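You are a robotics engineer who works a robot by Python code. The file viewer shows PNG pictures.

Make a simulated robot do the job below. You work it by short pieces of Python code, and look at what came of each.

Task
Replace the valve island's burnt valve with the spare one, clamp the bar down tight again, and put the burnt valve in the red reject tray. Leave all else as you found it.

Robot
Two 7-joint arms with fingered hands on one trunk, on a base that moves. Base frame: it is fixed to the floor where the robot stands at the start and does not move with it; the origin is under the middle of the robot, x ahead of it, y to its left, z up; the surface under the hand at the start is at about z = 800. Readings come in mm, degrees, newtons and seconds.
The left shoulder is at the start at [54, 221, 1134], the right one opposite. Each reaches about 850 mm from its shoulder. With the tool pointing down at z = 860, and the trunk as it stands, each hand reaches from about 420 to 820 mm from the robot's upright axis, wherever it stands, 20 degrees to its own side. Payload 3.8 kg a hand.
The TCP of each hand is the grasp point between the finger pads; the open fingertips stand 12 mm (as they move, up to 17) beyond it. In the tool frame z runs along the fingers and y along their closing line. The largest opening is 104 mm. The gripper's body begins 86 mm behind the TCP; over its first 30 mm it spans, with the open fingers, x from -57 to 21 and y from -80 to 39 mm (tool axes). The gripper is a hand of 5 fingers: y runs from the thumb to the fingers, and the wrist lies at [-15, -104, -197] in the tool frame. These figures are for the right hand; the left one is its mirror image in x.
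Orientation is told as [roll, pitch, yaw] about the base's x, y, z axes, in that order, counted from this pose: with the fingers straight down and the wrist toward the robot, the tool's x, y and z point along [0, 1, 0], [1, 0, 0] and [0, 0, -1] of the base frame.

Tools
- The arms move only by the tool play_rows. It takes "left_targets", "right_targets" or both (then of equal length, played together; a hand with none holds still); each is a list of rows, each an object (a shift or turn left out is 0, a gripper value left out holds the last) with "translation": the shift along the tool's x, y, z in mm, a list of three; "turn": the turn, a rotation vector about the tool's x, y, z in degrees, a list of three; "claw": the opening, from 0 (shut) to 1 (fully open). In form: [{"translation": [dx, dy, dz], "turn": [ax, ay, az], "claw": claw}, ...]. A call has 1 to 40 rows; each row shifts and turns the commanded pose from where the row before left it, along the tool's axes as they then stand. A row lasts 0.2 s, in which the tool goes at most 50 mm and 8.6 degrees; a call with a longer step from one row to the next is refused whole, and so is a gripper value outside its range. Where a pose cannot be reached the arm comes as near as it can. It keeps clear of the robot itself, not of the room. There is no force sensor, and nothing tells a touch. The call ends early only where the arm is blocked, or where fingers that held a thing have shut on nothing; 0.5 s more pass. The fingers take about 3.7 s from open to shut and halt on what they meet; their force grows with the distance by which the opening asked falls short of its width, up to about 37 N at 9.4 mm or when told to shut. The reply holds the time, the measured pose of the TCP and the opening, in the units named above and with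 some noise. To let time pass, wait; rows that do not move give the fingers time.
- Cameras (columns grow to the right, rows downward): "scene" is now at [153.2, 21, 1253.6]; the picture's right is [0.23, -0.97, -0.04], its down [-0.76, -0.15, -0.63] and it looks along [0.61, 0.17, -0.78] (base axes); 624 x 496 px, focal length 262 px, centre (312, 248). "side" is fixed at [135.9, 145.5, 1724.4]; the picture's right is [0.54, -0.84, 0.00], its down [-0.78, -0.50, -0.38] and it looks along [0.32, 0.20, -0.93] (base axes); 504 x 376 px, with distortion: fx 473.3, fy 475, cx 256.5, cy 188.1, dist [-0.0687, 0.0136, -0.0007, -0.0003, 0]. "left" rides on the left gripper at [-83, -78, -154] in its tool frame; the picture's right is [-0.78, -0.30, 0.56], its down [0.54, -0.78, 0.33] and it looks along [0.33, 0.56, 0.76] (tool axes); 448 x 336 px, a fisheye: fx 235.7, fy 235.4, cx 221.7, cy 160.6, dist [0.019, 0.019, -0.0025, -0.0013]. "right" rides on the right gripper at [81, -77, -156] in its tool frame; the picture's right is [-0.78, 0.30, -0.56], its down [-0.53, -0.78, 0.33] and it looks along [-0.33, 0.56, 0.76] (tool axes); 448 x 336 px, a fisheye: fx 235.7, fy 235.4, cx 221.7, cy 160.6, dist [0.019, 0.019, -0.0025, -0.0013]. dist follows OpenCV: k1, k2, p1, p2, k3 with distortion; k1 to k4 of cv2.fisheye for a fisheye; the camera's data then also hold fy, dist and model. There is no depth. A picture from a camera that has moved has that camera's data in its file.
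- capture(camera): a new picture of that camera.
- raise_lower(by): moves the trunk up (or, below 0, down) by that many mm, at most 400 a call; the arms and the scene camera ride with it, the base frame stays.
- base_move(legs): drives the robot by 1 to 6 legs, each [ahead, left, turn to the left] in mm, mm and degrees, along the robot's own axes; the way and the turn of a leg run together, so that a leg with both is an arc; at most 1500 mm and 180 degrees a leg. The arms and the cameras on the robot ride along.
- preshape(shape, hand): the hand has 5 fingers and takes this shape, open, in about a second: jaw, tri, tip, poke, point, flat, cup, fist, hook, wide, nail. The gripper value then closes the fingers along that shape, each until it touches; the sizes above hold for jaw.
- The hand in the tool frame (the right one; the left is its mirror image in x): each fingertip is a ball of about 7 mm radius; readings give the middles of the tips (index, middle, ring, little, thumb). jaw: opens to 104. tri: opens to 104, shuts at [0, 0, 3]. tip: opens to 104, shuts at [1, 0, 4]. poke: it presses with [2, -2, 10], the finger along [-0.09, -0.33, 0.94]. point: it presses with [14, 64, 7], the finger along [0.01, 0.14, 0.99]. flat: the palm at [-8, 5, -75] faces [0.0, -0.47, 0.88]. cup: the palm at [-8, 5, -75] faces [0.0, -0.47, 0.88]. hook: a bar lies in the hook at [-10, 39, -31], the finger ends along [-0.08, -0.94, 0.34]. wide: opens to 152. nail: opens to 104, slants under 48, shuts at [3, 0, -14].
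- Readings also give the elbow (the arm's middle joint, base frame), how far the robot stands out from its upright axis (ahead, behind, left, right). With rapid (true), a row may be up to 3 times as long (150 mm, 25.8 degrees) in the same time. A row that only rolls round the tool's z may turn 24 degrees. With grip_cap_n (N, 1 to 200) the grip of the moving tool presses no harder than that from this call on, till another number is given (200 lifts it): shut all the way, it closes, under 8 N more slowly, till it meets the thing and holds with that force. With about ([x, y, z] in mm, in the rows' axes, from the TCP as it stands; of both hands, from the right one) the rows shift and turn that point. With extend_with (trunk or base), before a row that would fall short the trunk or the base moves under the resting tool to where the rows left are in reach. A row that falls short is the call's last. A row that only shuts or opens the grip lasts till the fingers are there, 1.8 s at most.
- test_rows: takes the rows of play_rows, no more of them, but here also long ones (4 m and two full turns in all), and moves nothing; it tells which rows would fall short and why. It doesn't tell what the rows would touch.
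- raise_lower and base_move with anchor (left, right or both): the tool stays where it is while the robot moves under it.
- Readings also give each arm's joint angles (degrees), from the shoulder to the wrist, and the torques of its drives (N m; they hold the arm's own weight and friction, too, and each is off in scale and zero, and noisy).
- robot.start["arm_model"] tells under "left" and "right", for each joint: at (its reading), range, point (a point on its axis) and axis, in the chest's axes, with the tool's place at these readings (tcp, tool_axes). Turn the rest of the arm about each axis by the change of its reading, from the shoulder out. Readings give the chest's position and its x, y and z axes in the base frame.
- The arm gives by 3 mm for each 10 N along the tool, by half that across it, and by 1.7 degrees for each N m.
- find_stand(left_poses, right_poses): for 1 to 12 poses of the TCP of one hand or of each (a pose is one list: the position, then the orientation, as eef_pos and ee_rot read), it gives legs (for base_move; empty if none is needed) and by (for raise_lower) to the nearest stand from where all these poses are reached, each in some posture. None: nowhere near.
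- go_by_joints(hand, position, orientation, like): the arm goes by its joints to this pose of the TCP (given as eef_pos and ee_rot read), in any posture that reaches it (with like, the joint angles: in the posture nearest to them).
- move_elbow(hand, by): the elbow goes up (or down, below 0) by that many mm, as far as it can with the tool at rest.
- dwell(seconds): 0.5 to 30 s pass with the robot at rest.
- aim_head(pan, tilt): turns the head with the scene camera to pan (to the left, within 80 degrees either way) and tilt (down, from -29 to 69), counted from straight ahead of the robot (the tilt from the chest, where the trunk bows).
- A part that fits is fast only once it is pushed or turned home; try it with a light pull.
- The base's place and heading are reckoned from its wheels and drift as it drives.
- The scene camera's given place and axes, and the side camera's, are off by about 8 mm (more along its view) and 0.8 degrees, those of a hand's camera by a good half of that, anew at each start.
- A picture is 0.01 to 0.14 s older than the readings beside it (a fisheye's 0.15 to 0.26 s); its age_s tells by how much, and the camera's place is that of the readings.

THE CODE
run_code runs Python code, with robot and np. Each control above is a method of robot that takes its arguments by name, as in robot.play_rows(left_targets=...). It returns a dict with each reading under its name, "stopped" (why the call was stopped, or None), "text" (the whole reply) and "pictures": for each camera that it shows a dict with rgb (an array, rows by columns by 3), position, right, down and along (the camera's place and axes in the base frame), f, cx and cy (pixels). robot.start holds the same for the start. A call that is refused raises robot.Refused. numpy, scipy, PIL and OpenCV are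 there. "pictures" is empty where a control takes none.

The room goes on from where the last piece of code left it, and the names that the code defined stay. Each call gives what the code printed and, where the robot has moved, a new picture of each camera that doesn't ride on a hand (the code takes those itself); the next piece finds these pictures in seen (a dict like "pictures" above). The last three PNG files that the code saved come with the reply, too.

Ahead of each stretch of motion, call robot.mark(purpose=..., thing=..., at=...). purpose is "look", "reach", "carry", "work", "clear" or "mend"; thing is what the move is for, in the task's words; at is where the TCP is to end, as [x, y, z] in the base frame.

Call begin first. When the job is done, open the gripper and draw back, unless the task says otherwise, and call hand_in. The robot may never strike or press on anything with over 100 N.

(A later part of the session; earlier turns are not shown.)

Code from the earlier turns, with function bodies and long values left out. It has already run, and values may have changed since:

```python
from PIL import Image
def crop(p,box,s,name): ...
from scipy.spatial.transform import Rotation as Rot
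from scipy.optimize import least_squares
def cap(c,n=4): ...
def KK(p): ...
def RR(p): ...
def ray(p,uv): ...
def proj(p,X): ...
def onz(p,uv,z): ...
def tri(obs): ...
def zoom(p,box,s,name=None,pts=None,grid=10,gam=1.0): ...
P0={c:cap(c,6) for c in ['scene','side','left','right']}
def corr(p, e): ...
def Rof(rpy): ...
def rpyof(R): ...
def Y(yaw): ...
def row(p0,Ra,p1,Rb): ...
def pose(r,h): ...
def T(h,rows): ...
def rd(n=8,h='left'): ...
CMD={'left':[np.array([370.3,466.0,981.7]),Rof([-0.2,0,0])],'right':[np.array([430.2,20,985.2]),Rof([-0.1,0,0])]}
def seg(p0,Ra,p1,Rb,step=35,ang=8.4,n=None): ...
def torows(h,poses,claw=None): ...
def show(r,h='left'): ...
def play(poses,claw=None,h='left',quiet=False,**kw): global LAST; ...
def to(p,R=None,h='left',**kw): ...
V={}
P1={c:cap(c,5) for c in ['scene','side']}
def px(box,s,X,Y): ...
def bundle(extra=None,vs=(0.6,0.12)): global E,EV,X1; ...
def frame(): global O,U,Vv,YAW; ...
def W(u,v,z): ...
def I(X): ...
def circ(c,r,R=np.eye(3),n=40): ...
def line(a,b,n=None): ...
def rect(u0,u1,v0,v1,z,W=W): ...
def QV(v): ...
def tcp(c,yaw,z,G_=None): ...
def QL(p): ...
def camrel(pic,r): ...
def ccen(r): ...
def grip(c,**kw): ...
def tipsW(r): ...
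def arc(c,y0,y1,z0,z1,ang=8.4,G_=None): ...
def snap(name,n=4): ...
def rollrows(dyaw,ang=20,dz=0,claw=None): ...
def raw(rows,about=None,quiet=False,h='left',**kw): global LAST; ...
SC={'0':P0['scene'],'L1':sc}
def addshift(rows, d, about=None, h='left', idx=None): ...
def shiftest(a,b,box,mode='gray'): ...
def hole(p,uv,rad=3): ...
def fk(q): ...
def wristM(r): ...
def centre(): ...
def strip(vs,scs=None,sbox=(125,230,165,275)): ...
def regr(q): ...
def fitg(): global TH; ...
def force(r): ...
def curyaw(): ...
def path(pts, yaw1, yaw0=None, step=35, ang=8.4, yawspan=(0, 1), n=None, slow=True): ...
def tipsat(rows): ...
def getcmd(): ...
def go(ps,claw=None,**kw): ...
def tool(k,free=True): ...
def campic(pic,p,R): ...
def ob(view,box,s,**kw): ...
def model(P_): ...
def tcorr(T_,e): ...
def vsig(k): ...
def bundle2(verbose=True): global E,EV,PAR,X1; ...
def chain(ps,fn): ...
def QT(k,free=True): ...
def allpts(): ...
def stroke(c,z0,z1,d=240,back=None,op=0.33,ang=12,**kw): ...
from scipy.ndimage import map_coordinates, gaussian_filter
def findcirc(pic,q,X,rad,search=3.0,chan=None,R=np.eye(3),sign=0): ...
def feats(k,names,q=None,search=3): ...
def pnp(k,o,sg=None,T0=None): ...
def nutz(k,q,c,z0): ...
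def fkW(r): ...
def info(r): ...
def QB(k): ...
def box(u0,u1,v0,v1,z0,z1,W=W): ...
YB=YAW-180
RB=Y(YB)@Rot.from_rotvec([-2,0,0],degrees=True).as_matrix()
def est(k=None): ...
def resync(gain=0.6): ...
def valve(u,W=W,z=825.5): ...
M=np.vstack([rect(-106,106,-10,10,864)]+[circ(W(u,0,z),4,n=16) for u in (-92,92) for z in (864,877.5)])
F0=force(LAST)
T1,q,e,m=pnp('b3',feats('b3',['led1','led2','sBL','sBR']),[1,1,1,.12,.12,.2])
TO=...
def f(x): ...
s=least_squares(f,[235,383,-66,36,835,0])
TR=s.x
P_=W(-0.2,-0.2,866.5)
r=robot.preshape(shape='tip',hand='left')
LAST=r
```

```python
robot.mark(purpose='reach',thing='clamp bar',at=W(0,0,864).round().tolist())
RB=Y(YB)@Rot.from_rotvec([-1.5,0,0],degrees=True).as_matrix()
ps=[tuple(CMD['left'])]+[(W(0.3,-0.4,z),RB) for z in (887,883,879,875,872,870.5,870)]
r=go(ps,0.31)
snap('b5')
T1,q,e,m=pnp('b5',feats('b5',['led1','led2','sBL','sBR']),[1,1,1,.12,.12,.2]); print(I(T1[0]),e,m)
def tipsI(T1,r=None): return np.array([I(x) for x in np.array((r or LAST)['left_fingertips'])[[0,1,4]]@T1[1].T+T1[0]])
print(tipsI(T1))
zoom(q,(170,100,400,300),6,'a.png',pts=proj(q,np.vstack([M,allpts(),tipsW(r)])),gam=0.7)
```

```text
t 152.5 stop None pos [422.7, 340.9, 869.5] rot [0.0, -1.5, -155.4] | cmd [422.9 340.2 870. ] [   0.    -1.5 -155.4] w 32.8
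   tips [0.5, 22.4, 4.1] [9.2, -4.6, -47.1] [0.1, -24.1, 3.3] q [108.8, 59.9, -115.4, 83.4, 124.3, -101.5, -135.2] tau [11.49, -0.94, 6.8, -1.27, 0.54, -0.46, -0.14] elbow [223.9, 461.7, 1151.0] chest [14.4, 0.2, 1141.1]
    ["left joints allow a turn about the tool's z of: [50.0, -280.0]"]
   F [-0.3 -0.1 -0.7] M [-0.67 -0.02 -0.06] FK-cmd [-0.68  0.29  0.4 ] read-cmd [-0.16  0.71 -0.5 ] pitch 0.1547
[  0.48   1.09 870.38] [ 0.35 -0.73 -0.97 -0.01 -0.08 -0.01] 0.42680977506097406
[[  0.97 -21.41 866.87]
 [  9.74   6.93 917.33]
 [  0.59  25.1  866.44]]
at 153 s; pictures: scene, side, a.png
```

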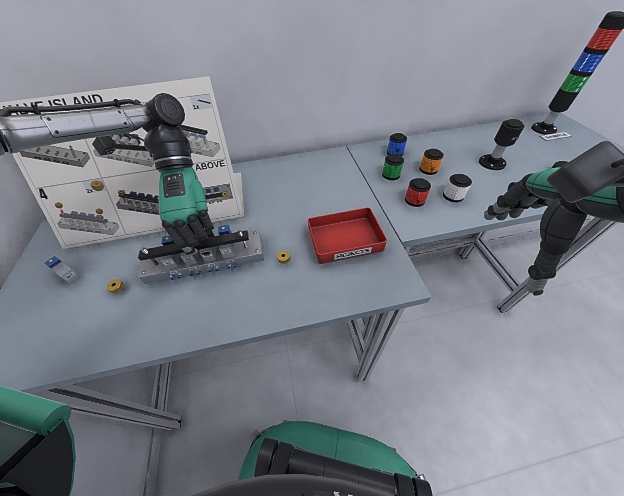

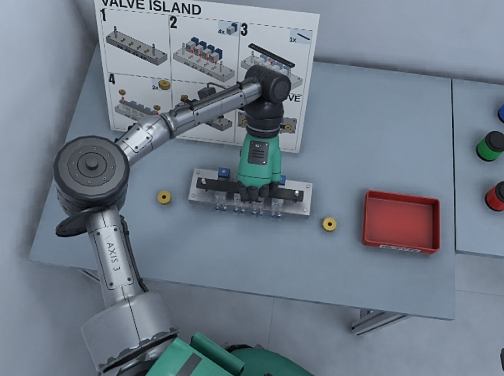

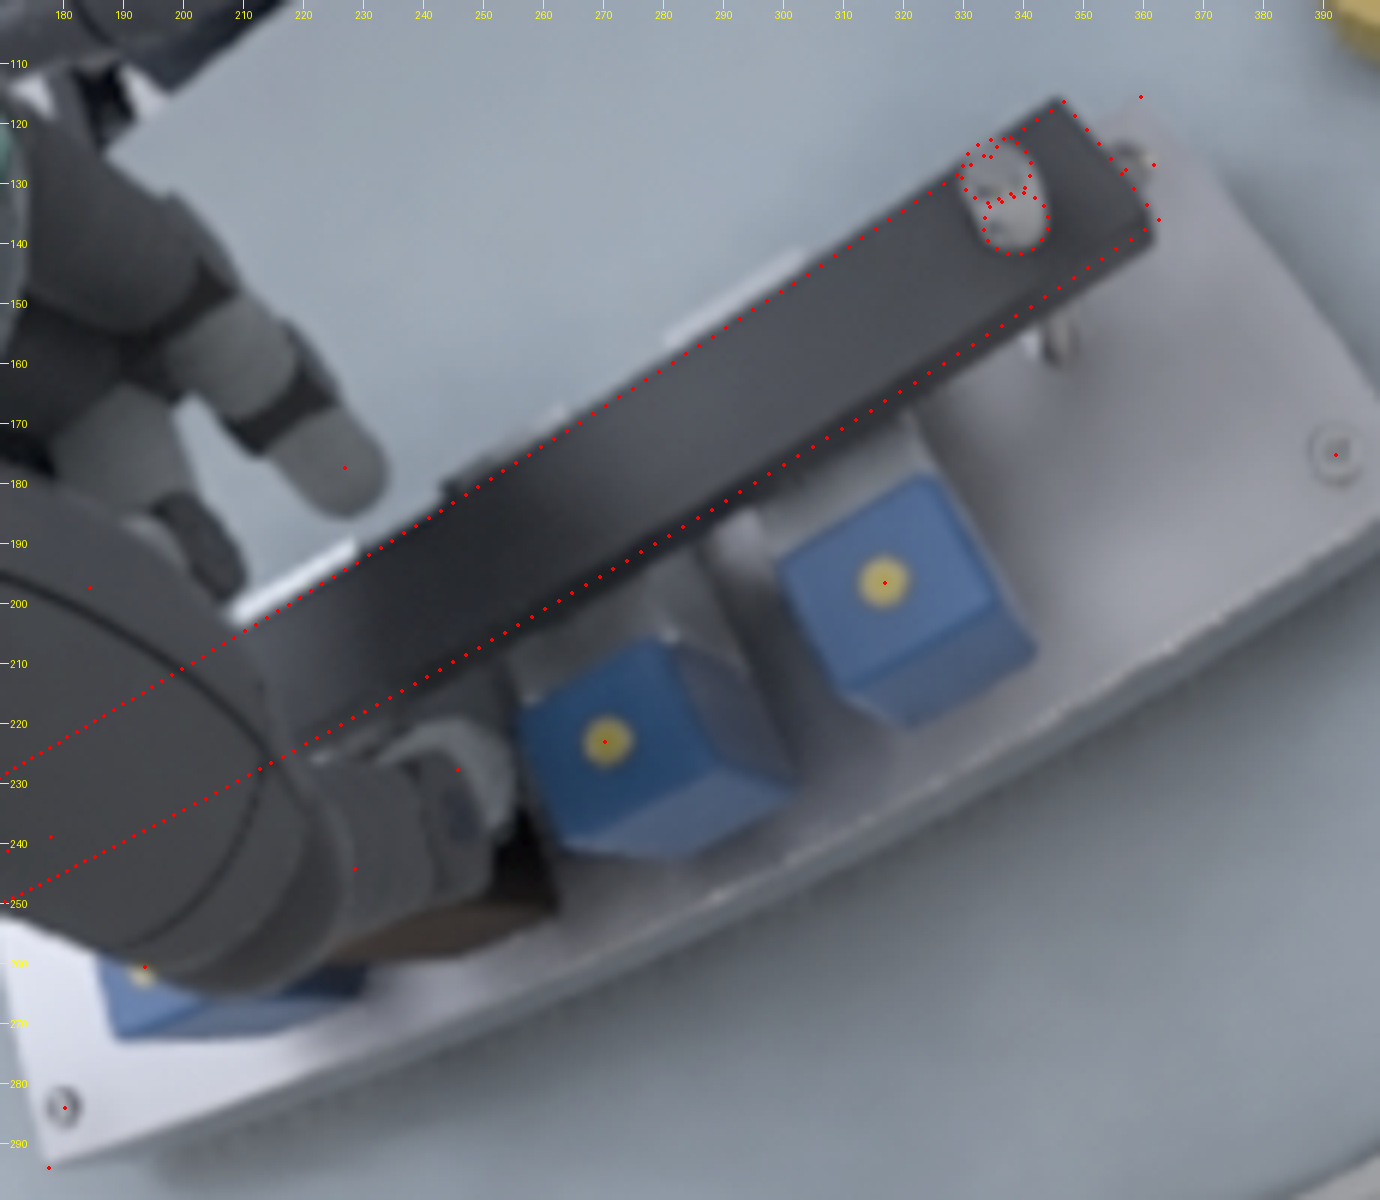

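```python
def dW(du,dv,dz): return du*U+dv*Vv+np.array([0,0,dz])
p,R=CMD['left']; F0=force(LAST)
r=go([(p+dW(-0.5,-1,-2.5),R),(p+dW(-0.5,-1,-5.5),R),(p+dW(-0.5,-1,-7),R),(p+dW(-0.5,-1,-7),R)],[0.27,None,None,0.0],grip_cap_n=16)
snap('b6')
T1,q,e,m=pnp('b6',feats('b6',['led1','led2','sBL','sBR']),[1,1,1,.12,.12,.2]); print(I(T1[0]),e,m); TB6=T1
print(tipsI(T1))
zoom(q,(170,100,400,300),6,'a.png',pts=proj(q,np.vstack([M,allpts(),tipsW(r)])),gam=0.7)
```

```text
t 154.6 stop None pos [422.3, 340.4, 860.9] rot [0.1, -1.5, -155.4] | cmd [421.7 340.2 863. ] [   0.    -1.5 -155.4] w 16.8
   tips [-2.3, 14.0, 3.6] [8.7, -4.0, -53.1] [0.7, -14.8, 3.2] q [109.5, 59.5, -117.6, 83.3, 124.9, -100.1, -135.9] tau [11.7, -1.57, 6.92, -1.74, 0.57, -0.78, -0.17] elbow [224.3, 458.8, 1152.6] chest [14.6, -0.8, 1140.0]
    ["left joints allow a turn about the tool's z of: [50.0, -280.0]"]
   F [-0.8  0.4  0.9] M [-0.91 -0.16  0.09] FK-cmd [-0.3  -0.7  -0.85] read-cmd [ 0.56  0.17 -2.1 ] pitch 0.1556
[  0.16  -0.21 862.4 ] [ 0.19 -0.82 -0.99 -0.05 -0.09 -0.04] 0.6350664418917803
[[ -2.13 -14.31 859.18]
 [  8.86   5.24 915.37]
 [  0.85  14.5  858.8 ]]
at 155 s; pictures: scene, side, a.png
```

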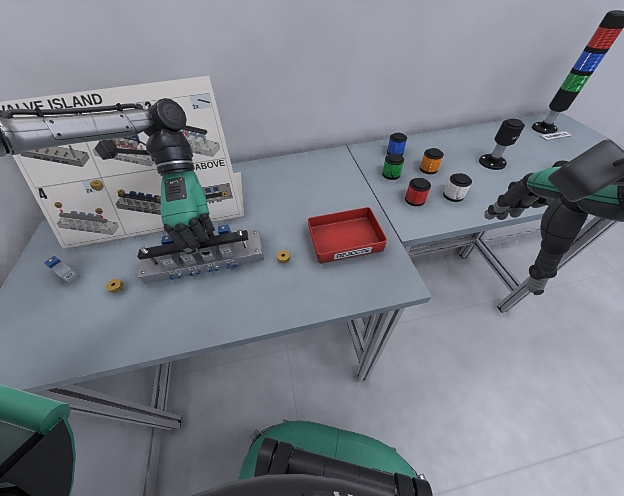

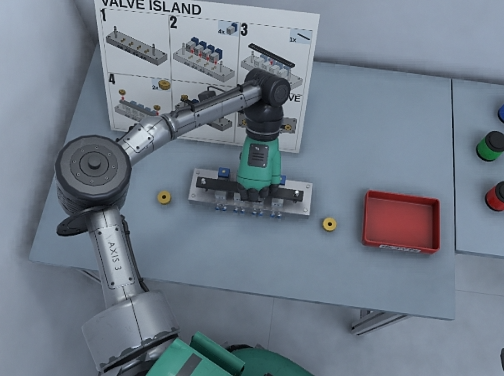

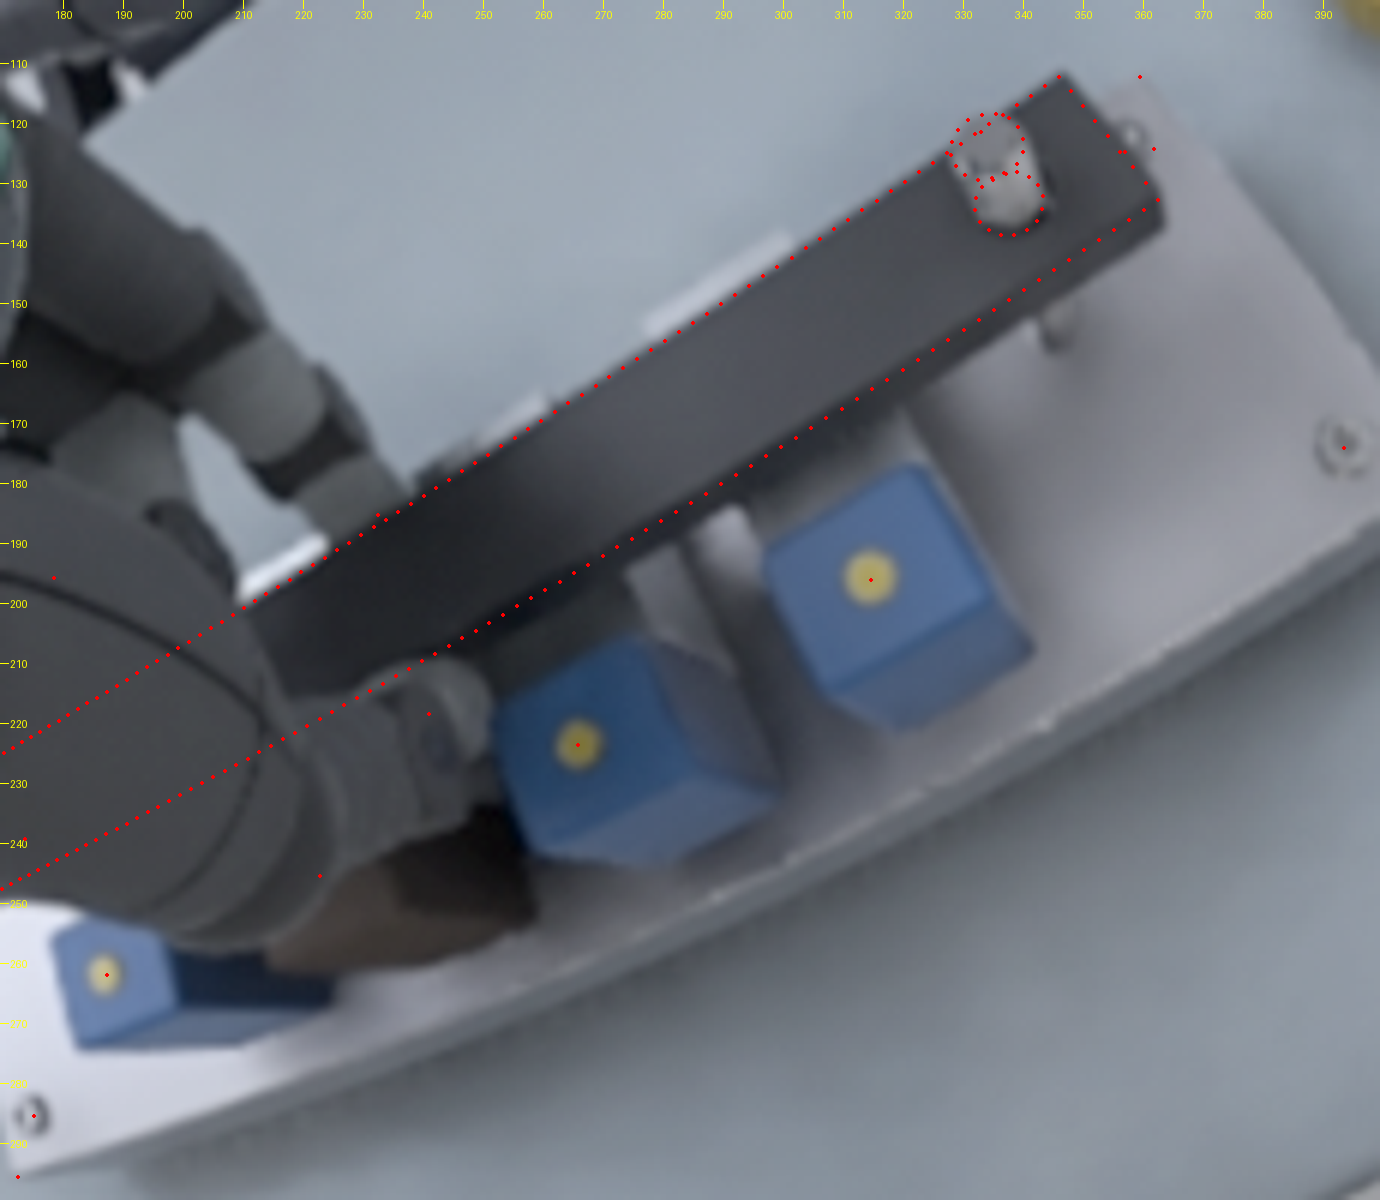

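```python
BARV=TR[2]+36; BARU=(TR[0]+TR[1])/2
robot.mark(purpose='carry',thing='clamp bar',at=W(BARU,BARV,841).round().tolist())
def edgefit(pic,q,edges,posefn,x0,sg,iters=(4,2.5,1.5),chan=None,verbose=False):
    # edges: list of (a,b,sign) in object axes ; posefn(x)->(p,R)
    x=pic['rgb'].astype(float); x=gaussian_filter(x.mean(2) if chan is None else x@np.array(chan,float),0.5)
    Pts=[];Dir=[];Sg=[]
    for a,b,s in edges:
        l=line(a,b); Pts.append(l); d=np.array(b,float)-a; Dir.append(np.tile(d/np.linalg.norm(d),(len(l),1))); Sg+= [s]*len(l)
    Pts=np.vstack(Pts);Dir=np.vstack(Dir);Sg=np.array(Sg); xx=np.array(x0,float)
    for rng in iters:
        p,R=posefn(xx); uv=proj(q,Pts@R.T+p); t=proj(q,(Pts+Dir*0.5)@R.T+p)-uv; t/=np.linalg.norm(t,axis=1)[:,None]; n=np.c_[-t[:,1],t[:,0]]
        ds=np.arange(-rng,rng+.01,0.05); pp=uv[:,None]+ds[None,:,None]*n[:,None]
        sm=lambda o: map_coordinates(x,[pp[...,1]+o*n[:,None,1],pp[...,0]+o*n[:,None,0]],order=3,mode='nearest')
        g=sm(.5)-sm(-.5); g=np.where(Sg[:,None]==0,np.abs(g),g*Sg[:,None]); i=g.argmax(1); gm=g.max(1)
        ok=(i>0)&(i<len(ds)-1)&(gm>1.5); tgt=uv+ds[i][:,None]*n; w=np.clip(gm/8,0,1)*ok
        def f(z): p,R=posefn(z); return np.r_[(z-x0)/sg,((proj(q,Pts@R.T+p)-tgt)*n).sum(1)*w/0.5]
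        s=least_squares(f,xx,loss='soft_l1'); xx=s.x
    p,R=posefn(xx)
    return xx,Pts@R.T+p,(s.fun[len(xx):]*0.5)[ok].std(),ok.mean()
RI=np.array([U,Vv,[0,0,1]]).T
def ipose(x): return W(*x[:3]),RI@Rot.from_rotvec(x[3:6],degrees=True).as_matrix()
# bar, origin at the middle of its top; silhouette edges seen from behind-left
BE=[([-80,-10,0],[-32,-10,0],0),([-20,-10,0],[18,-10,0],0),([-104,-10,0],[-98,-10,0],0),([-106,-8,0],[-106,8,0],0),([-104,10,-8],[-30,10,-8],0)]
def barfit(k,q,x0,sg): 
    x,pts,sd,ok=edgefit(V[k],q,BE,ipose,np.array(x0,float),np.array(sg,float)); print(k,'bar',x,'res',round(sd,2),round(ok,2)); return x,pts
def loc(k,names=['led1','led2','sBL','sBR'],sg=[1,1,1,.12,.12,.2]):
    T1,q,e,m=pnp(k,feats(k,names),sg); print(k,'tool',I(T1[0]),rpyof(T1[1]),'e',e,round(m,2)); return T1,q
for k in ['b1','b2','b3','b5','b6']:
    T1,q=loc(k); barfit(k,q,[0,0,864,0,0,0],[2,2,.01,.01,.01,1])
p,R=CMD['left']
r=go([(p+[0,0,z],R) for z in (2,6,12,18,24,28,29)])
snap('b7'); T1,q=loc('b7'); 
x,pts=barfit('b7',q,[0,0,T1[0][2]+1.6,0,0,0],[2,2,.1,.01,2,2])
zoom(q,(170,100,400,300),6,'a.png',pts=proj(q,np.vstack([pts,tipsW(r)])),gam=0.7)
SC['b7']=cap('scene',5); SD={'b7':cap('side',5)}
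Image.fromarray(np.vstack([np.array(zoom(SC['b7'],(115,200,275,280),9,gam=0.7)),np.array(zoom(SD['b7'],(170,155,330,225),9,gam=0.7))])).save('b.png')
```

```text
b1 tool [  0.25   0.45 879.29] [  -0.05   -2.05 -155.42] e [ 0.27 -0.19 -1.29 -0.03 -0.07 -0.06] 0.51
b1 bar [ -0.    -0.2  864.    -0.     0.     0.05] res 0.25 0.99
b2 tool [  0.06  -0.15 865.27] [  -0.08   -2.09 -155.32] e [-0.06 -0.25  0.18 -0.06 -0.09 -0.07] 0.56
b2 bar [ -0.13  -0.36 864.    -0.     0.    -0.  ] res 0.29 0.95
b3 tool [ -0.51  -1.01 866.02] [  -0.19   -2.34 -155.38] e [ 0.08 -0.44 -0.1  -0.02 -0.09 -0.08] 0.44
b3 bar [ -0.36  -1.53 864.    -0.     0.    -0.09] res 0.39 0.92
b5 tool [  0.48   1.09 870.38] [  -0.06   -1.51 -155.42] e [ 0.35 -0.73 -0.97 -0.01 -0.08 -0.01] 0.43
b5 bar [ -0.1   -1.14 864.    -0.     0.     0.  ] res 0.34 0.92
b6 tool [  0.16  -0.21 862.4 ] [  -0.01   -1.56 -155.35] e [ 0.19 -0.82 -0.99 -0.05 -0.09 -0.04] 0.64
b6 bar [ -1.17  -0.8  864.    -0.     0.    -0.4 ] res 0.26 0.89
t 156.9 stop None pos [422.5, 341.2, 890.5] rot [0.1, -1.5, -155.4] | cmd [421.7 340.2 892. ] [   0.    -1.5 -155.4] w 15.4
   tips [0.5, 13.4, 3.9] [7.8, -1.7, -58.4] [0.7, -14.8, 3.2] q [111.9, 60.7, -115.7, 84.5, 125.3, -103.7, -134.0] tau [11.54, -1.5, 7.23, -1.93, 0.66, -0.62, -0.23] elbow [218.8, 462.2, 1159.6] chest [14.6, -0.6, 1140.0]
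    ["left joints allow a turn about the tool's z of: [50.0, -280.0]"]
   F [-0.3  0.1  0.7] M [-0.85 -0.01  0.05] FK-cmd [-0.71  0.36 -0.62] read-cmd [ 0.76  0.97 -1.5 ] pitch 0.1555
b7 tool [  0.15  -1.08 892.02] [  -0.02   -1.52 -155.34] e [ 0.69  0.61 -1.   -0.03 -0.08 -0.11] 0.56
b7 bar [  0.12  -1.61 893.63  -0.     0.96  -0.85] res 0.14 1.0
at 157 s; pictures: scene, side, a.png, b.png
```

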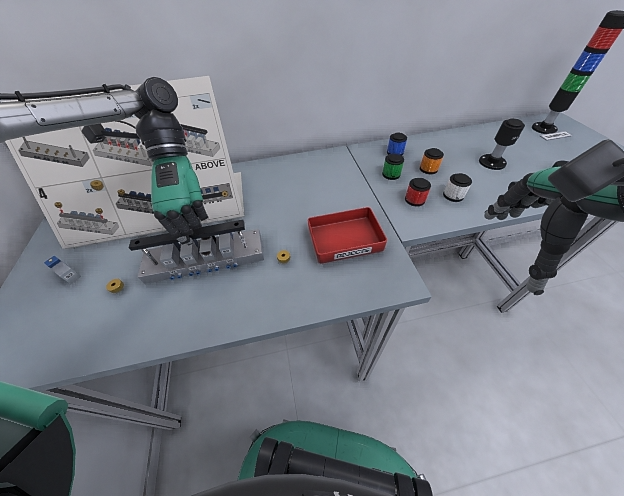

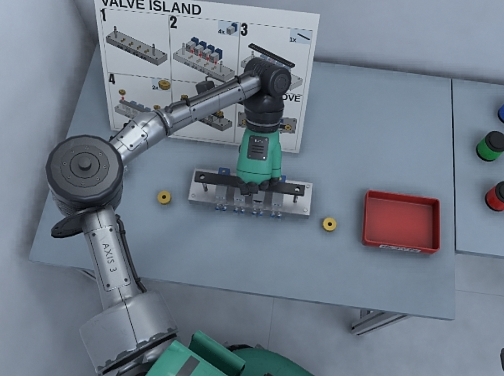

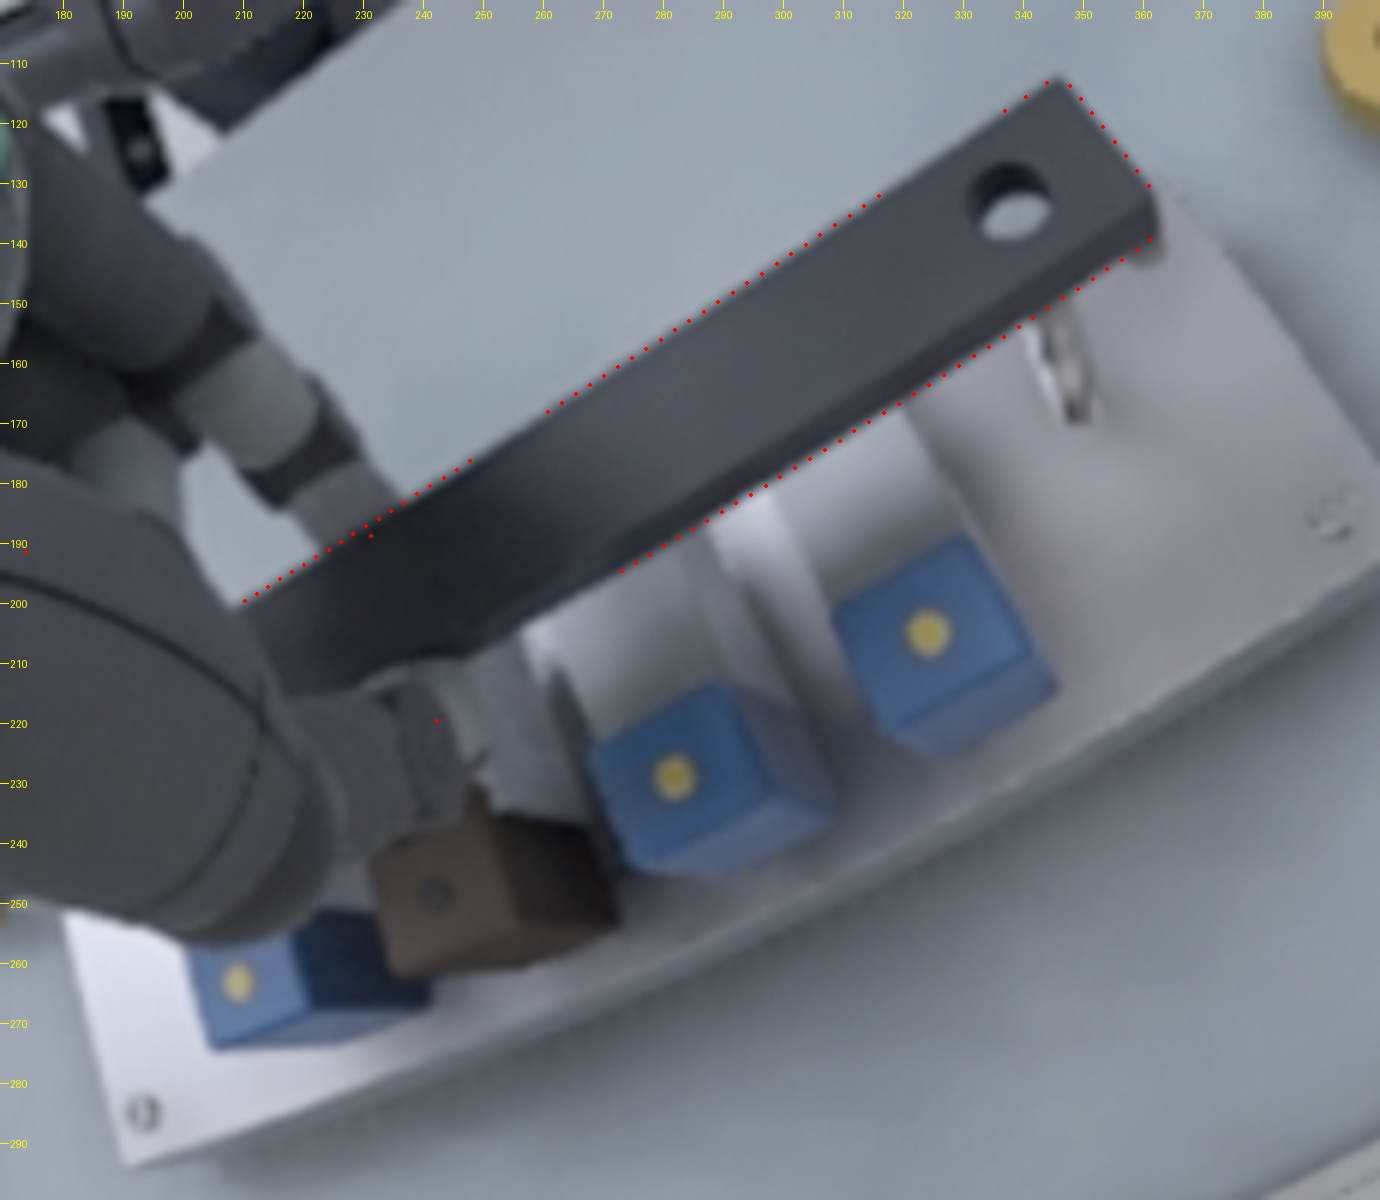

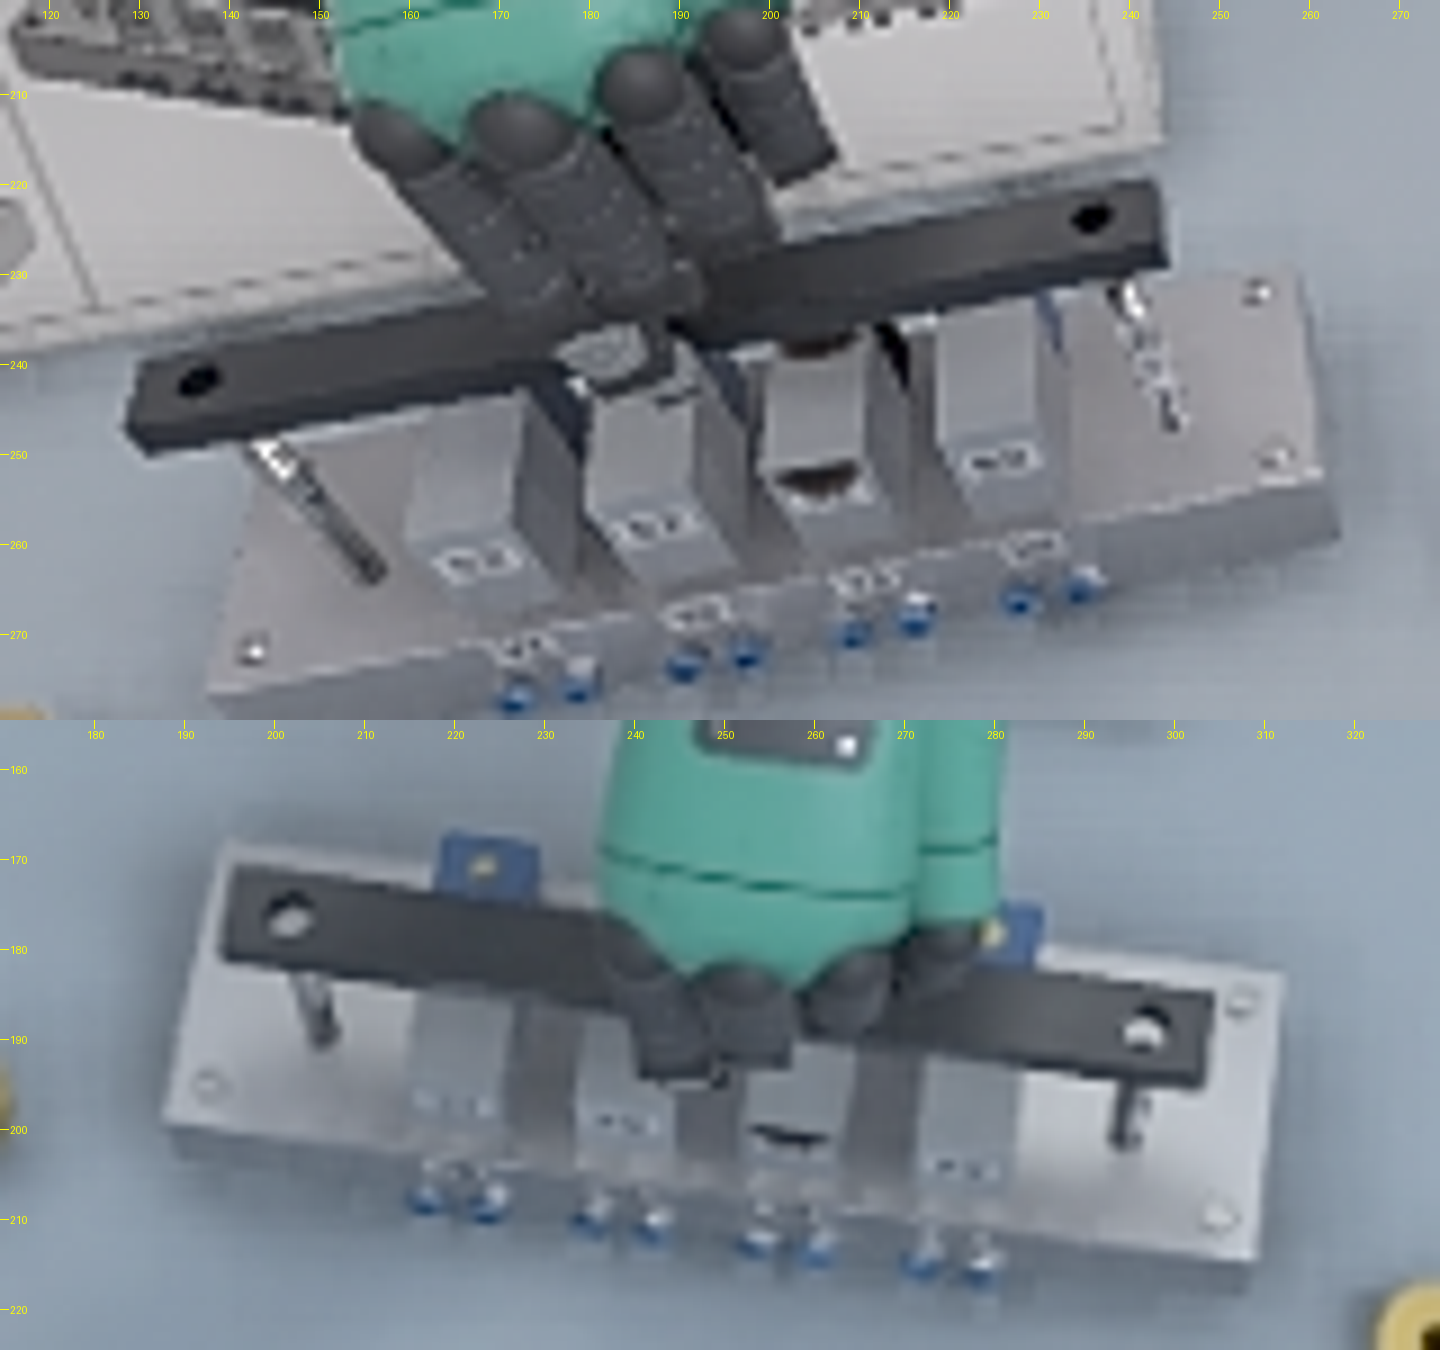

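```python
resync()
BARV=TR[2]+33
def pathR(pts,R,step=30,n=None):
    ps=path(pts,0,yaw0=0,step=step,n=n); R0_=CMD['left'][1]; rv=Rot.from_matrix(R0_.T@R).as_rotvec()
    return [(p,R0_@Rot.from_rotvec(rv*(i+1)/len(ps)).as_matrix()) for i,(p,_) in enumerate(ps)]
ps=pathR([W(25,-2,901),W(200,-22,899),W(290,BARV,875),W(BARU,BARV,850)],RB,step=30)+[(W(BARU,BARV,z),RB) for z in (845,842.5,841.5,841.2)]
r=go(ps)
snap('b8'); q=QT('b8',False); print(I(est()[0]))
x,pts=barfit('b8',q,[BARU,BARV,tool('b8',False)[0][2]+1.6,0,0,0],[2,2,.1,.01,2,2])
TM=rect(*TR[:5])
zoom(q,(170,100,400,330),5,'a.png',pts=proj(q,np.vstack([pts,TM,tipsW(r)])),gam=0.7)
SC['b8']=cap('scene',5); SD['b8']=cap('side',5)
zoom(SC['b8'],(275,190,415,280),9,'b.png',gam=0.7)
```

```text
resync [ 0.55  0.48 -0.87] [-0.06 -0.04 -0.05]
t 160.8 stop None pos [519.9, 45.0, 840.8] rot [0.0, -1.5, -155.4] | cmd [522.3  44.6 841.2] [   0.    -1.5 -155.4] w 15.4
   tips [0.5, 13.4, 3.9] [7.8, -1.7, -58.4] [0.7, -14.8, 3.2] q [96.6, 7.6, -109.1, 43.0, 135.3, -96.5, -123.8] tau [17.59, 0.38, 5.43, -1.92, 0.76, -0.39, -0.18] elbow [348.6, 231.6, 1116.2] chest [14.6, -0.8, 1140.2]
    ["left joints allow a turn about the tool's z of: [50.0, -100.0]"]
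   F [ 0.3 -0.   1.3] M [-0.79  0.03 -0.05] FK-cmd [-1.94 -0.33 -0.28] read-cmd [-2.39  0.37 -0.4 ] pitch 0.1553
[309.83 -34.22 840.65]
b8 bar [309.83 -35.04 842.13  -0.     2.26  -1.77] res 0.24 0.97
at 161 s; pictures: scene, side, a.png, b.png
```

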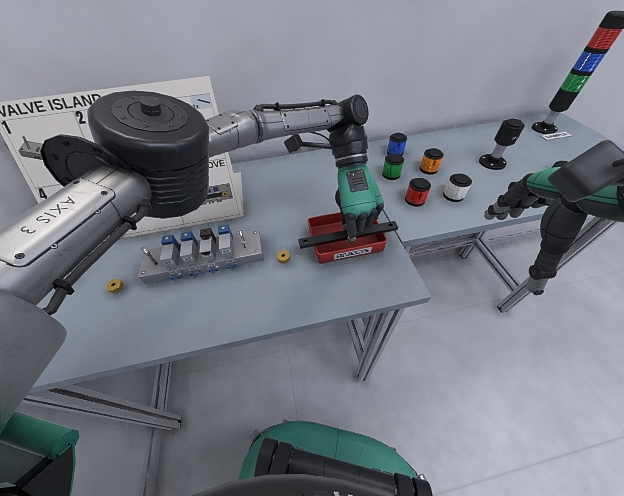

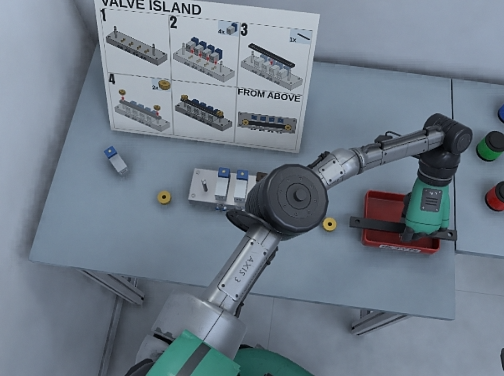

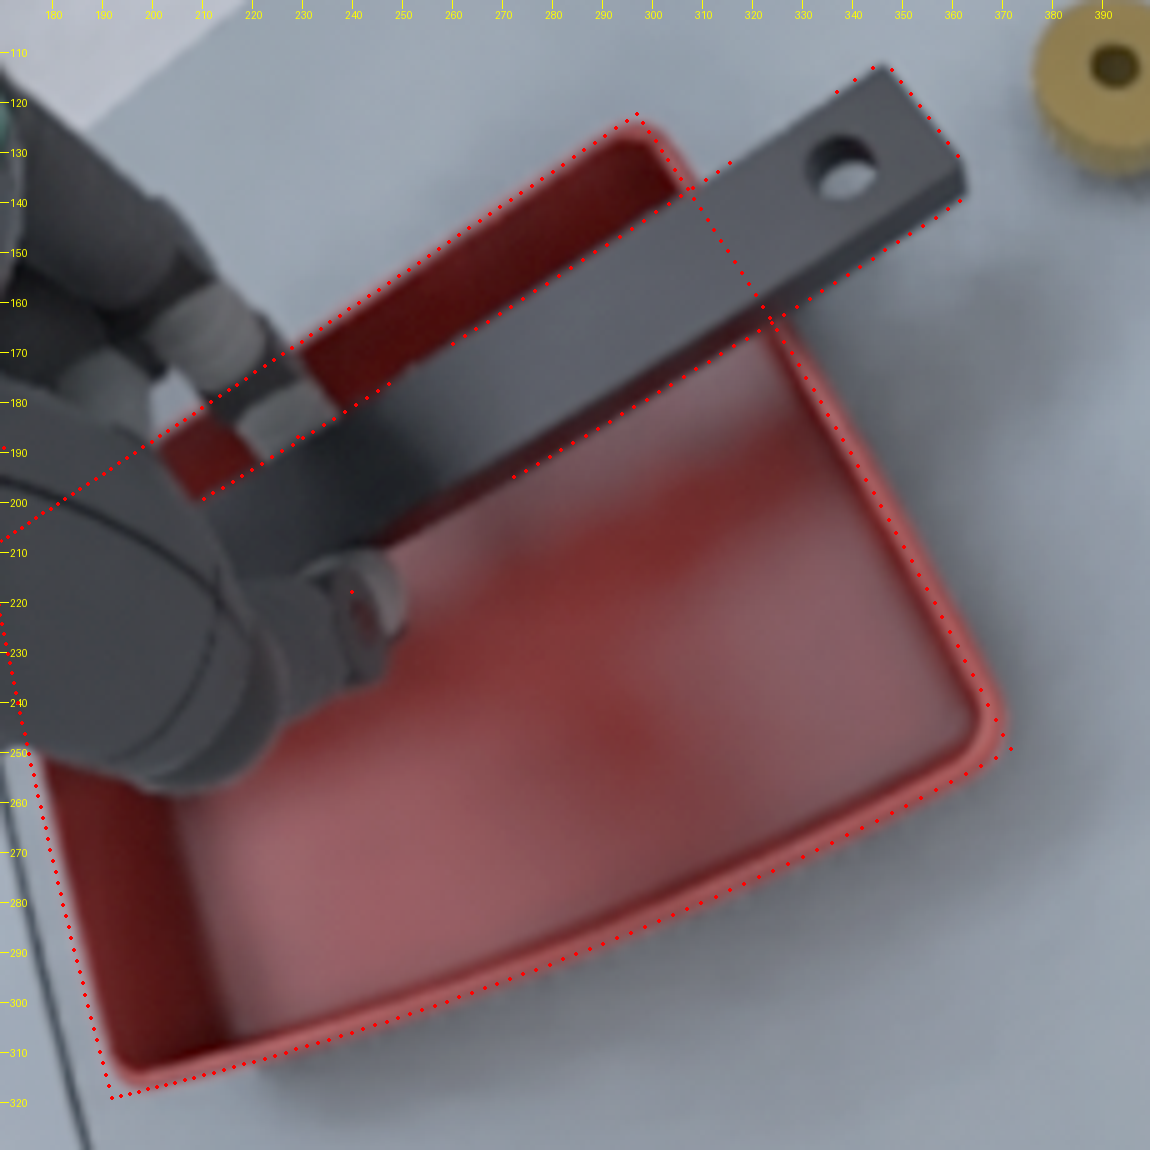

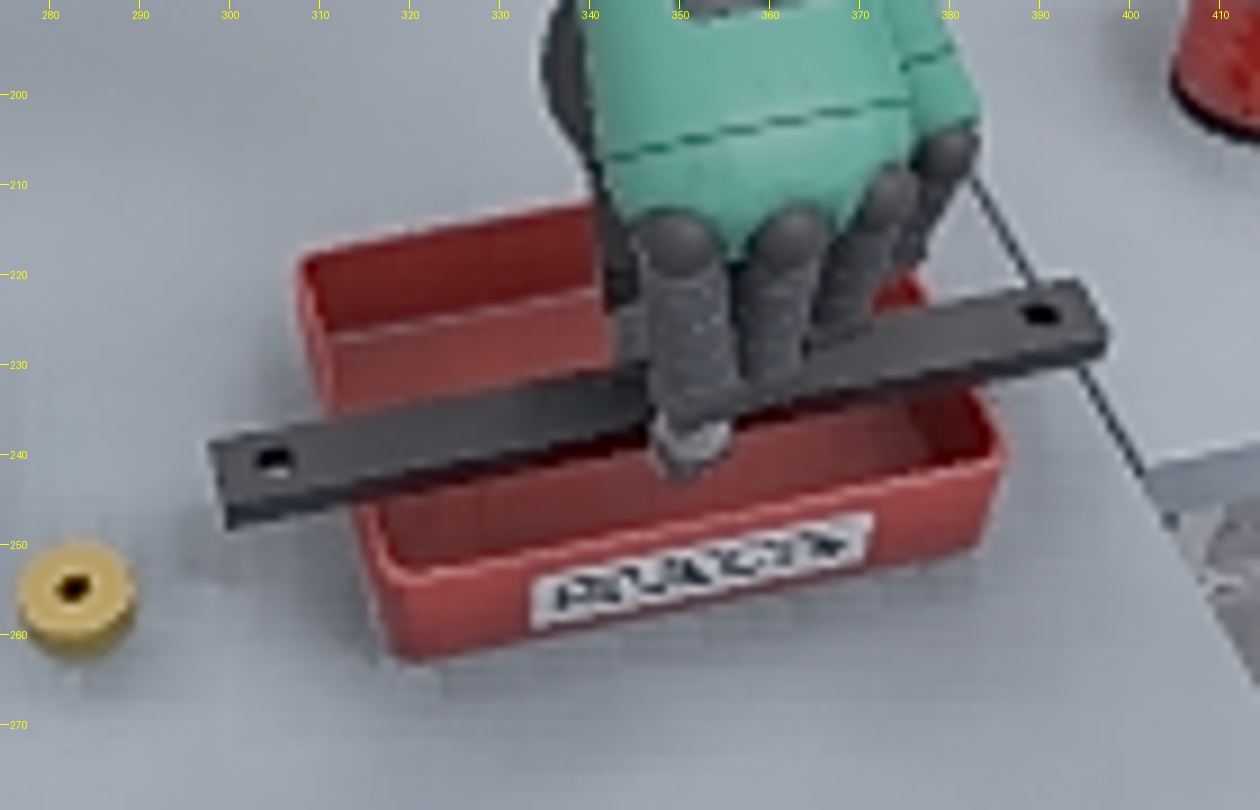

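```python
p,R=CMD['left']; F0=force(LAST)
r=go([(p-[0,0,1.5],R)]); print(force(r)-F0)
snap('b9')
robot.mark(purpose='clear',thing='clamp bar',at=(p-[0,0,1.5]).round().tolist())
r=grip(0.25); info(r)
snap('b10'); q=QT('b10',False); print(I(est()[0])); PICKB=(CMD['left'][0].copy(),R.copy(),est()[0])
x,pts=barfit('b10',q,[BARU,BARV,841,0,0,0],[2,2,.01,.01,.01,2])
Image.fromarray(np.hstack([np.array(zoom(V[k],(190,100,380,260),4.5,gam=0.7)) for k in ['b9','b10']])).save('a.png')
SC['b10']=cap('scene',5)
Image.fromarray(np.vstack([np.array(zoom(SC[k],(275,200,415,270),9,gam=0.7)) for k in ['b8','b10']])).save('b.png')
```

```text
t 161.2 stop None pos [520.2, 45.2, 840.3] rot [0.1, -1.5, -155.4] | cmd [522.3  44.6 839.7] [   0.    -1.5 -155.4] w 15.5
   tips [0.5, 13.4, 3.9] [7.8, -1.7, -58.4] [0.7, -14.8, 3.2] q [96.5, 7.4, -109.1, 42.7, 135.2, -96.5, -123.9] tau [15.58, -0.71, 5.07, -2.25, 0.52, -0.3, -0.25] elbow [348.5, 229.4, 1111.6] chest [14.4, -0.8, 1140.3]
    ["left joints allow a turn about the tool's z of: [50.0, -100.0]"]
   F [-0.1 -0.2 -1.7] M [-0.53  0.03  0.04] FK-cmd [-1.63 -0.75  0.7 ] read-cmd [-2.09  0.57  0.6 ] pitch 0.1551
[-0.42 -0.22 -3.02]
t 162.7 stop None pos [521.9, 43.8, 839.7] rot [0.0, -1.5, -155.4] | cmd [522.3  44.6 839.7] [   0.    -1.5 -155.4] w 25.3
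   tips [0.9, 20.2, 3.4] [8.6, -3.6, -51.9] [0.3, -21.1, 3.2] q [96.5, 7.4, -109.1, 42.7, 135.2, -96.4, -123.9] tau [16.78, -0.03, 5.19, -2.18, 0.67, -0.4, -0.19] elbow [348.5, 229.4, 1111.6] chest [14.4, -0.8, 1140.2]
    ["left joints allow a turn about the tool's z of: [50.0, -100.0]"]
   F [0.1 0.1 0.2] M [-0.72 -0.01 -0.01] FK-cmd [-1.36 -0.97  0.42] read-cmd [-0.39 -0.83  0.  ] pitch 0.1552
[310.75 -34.13 839.87]
b10 bar [309.41 -36.19 841.    -0.     0.    -0.94] res 0.52 0.98
at 163 s; pictures: scene, side, a.png, b.png
```

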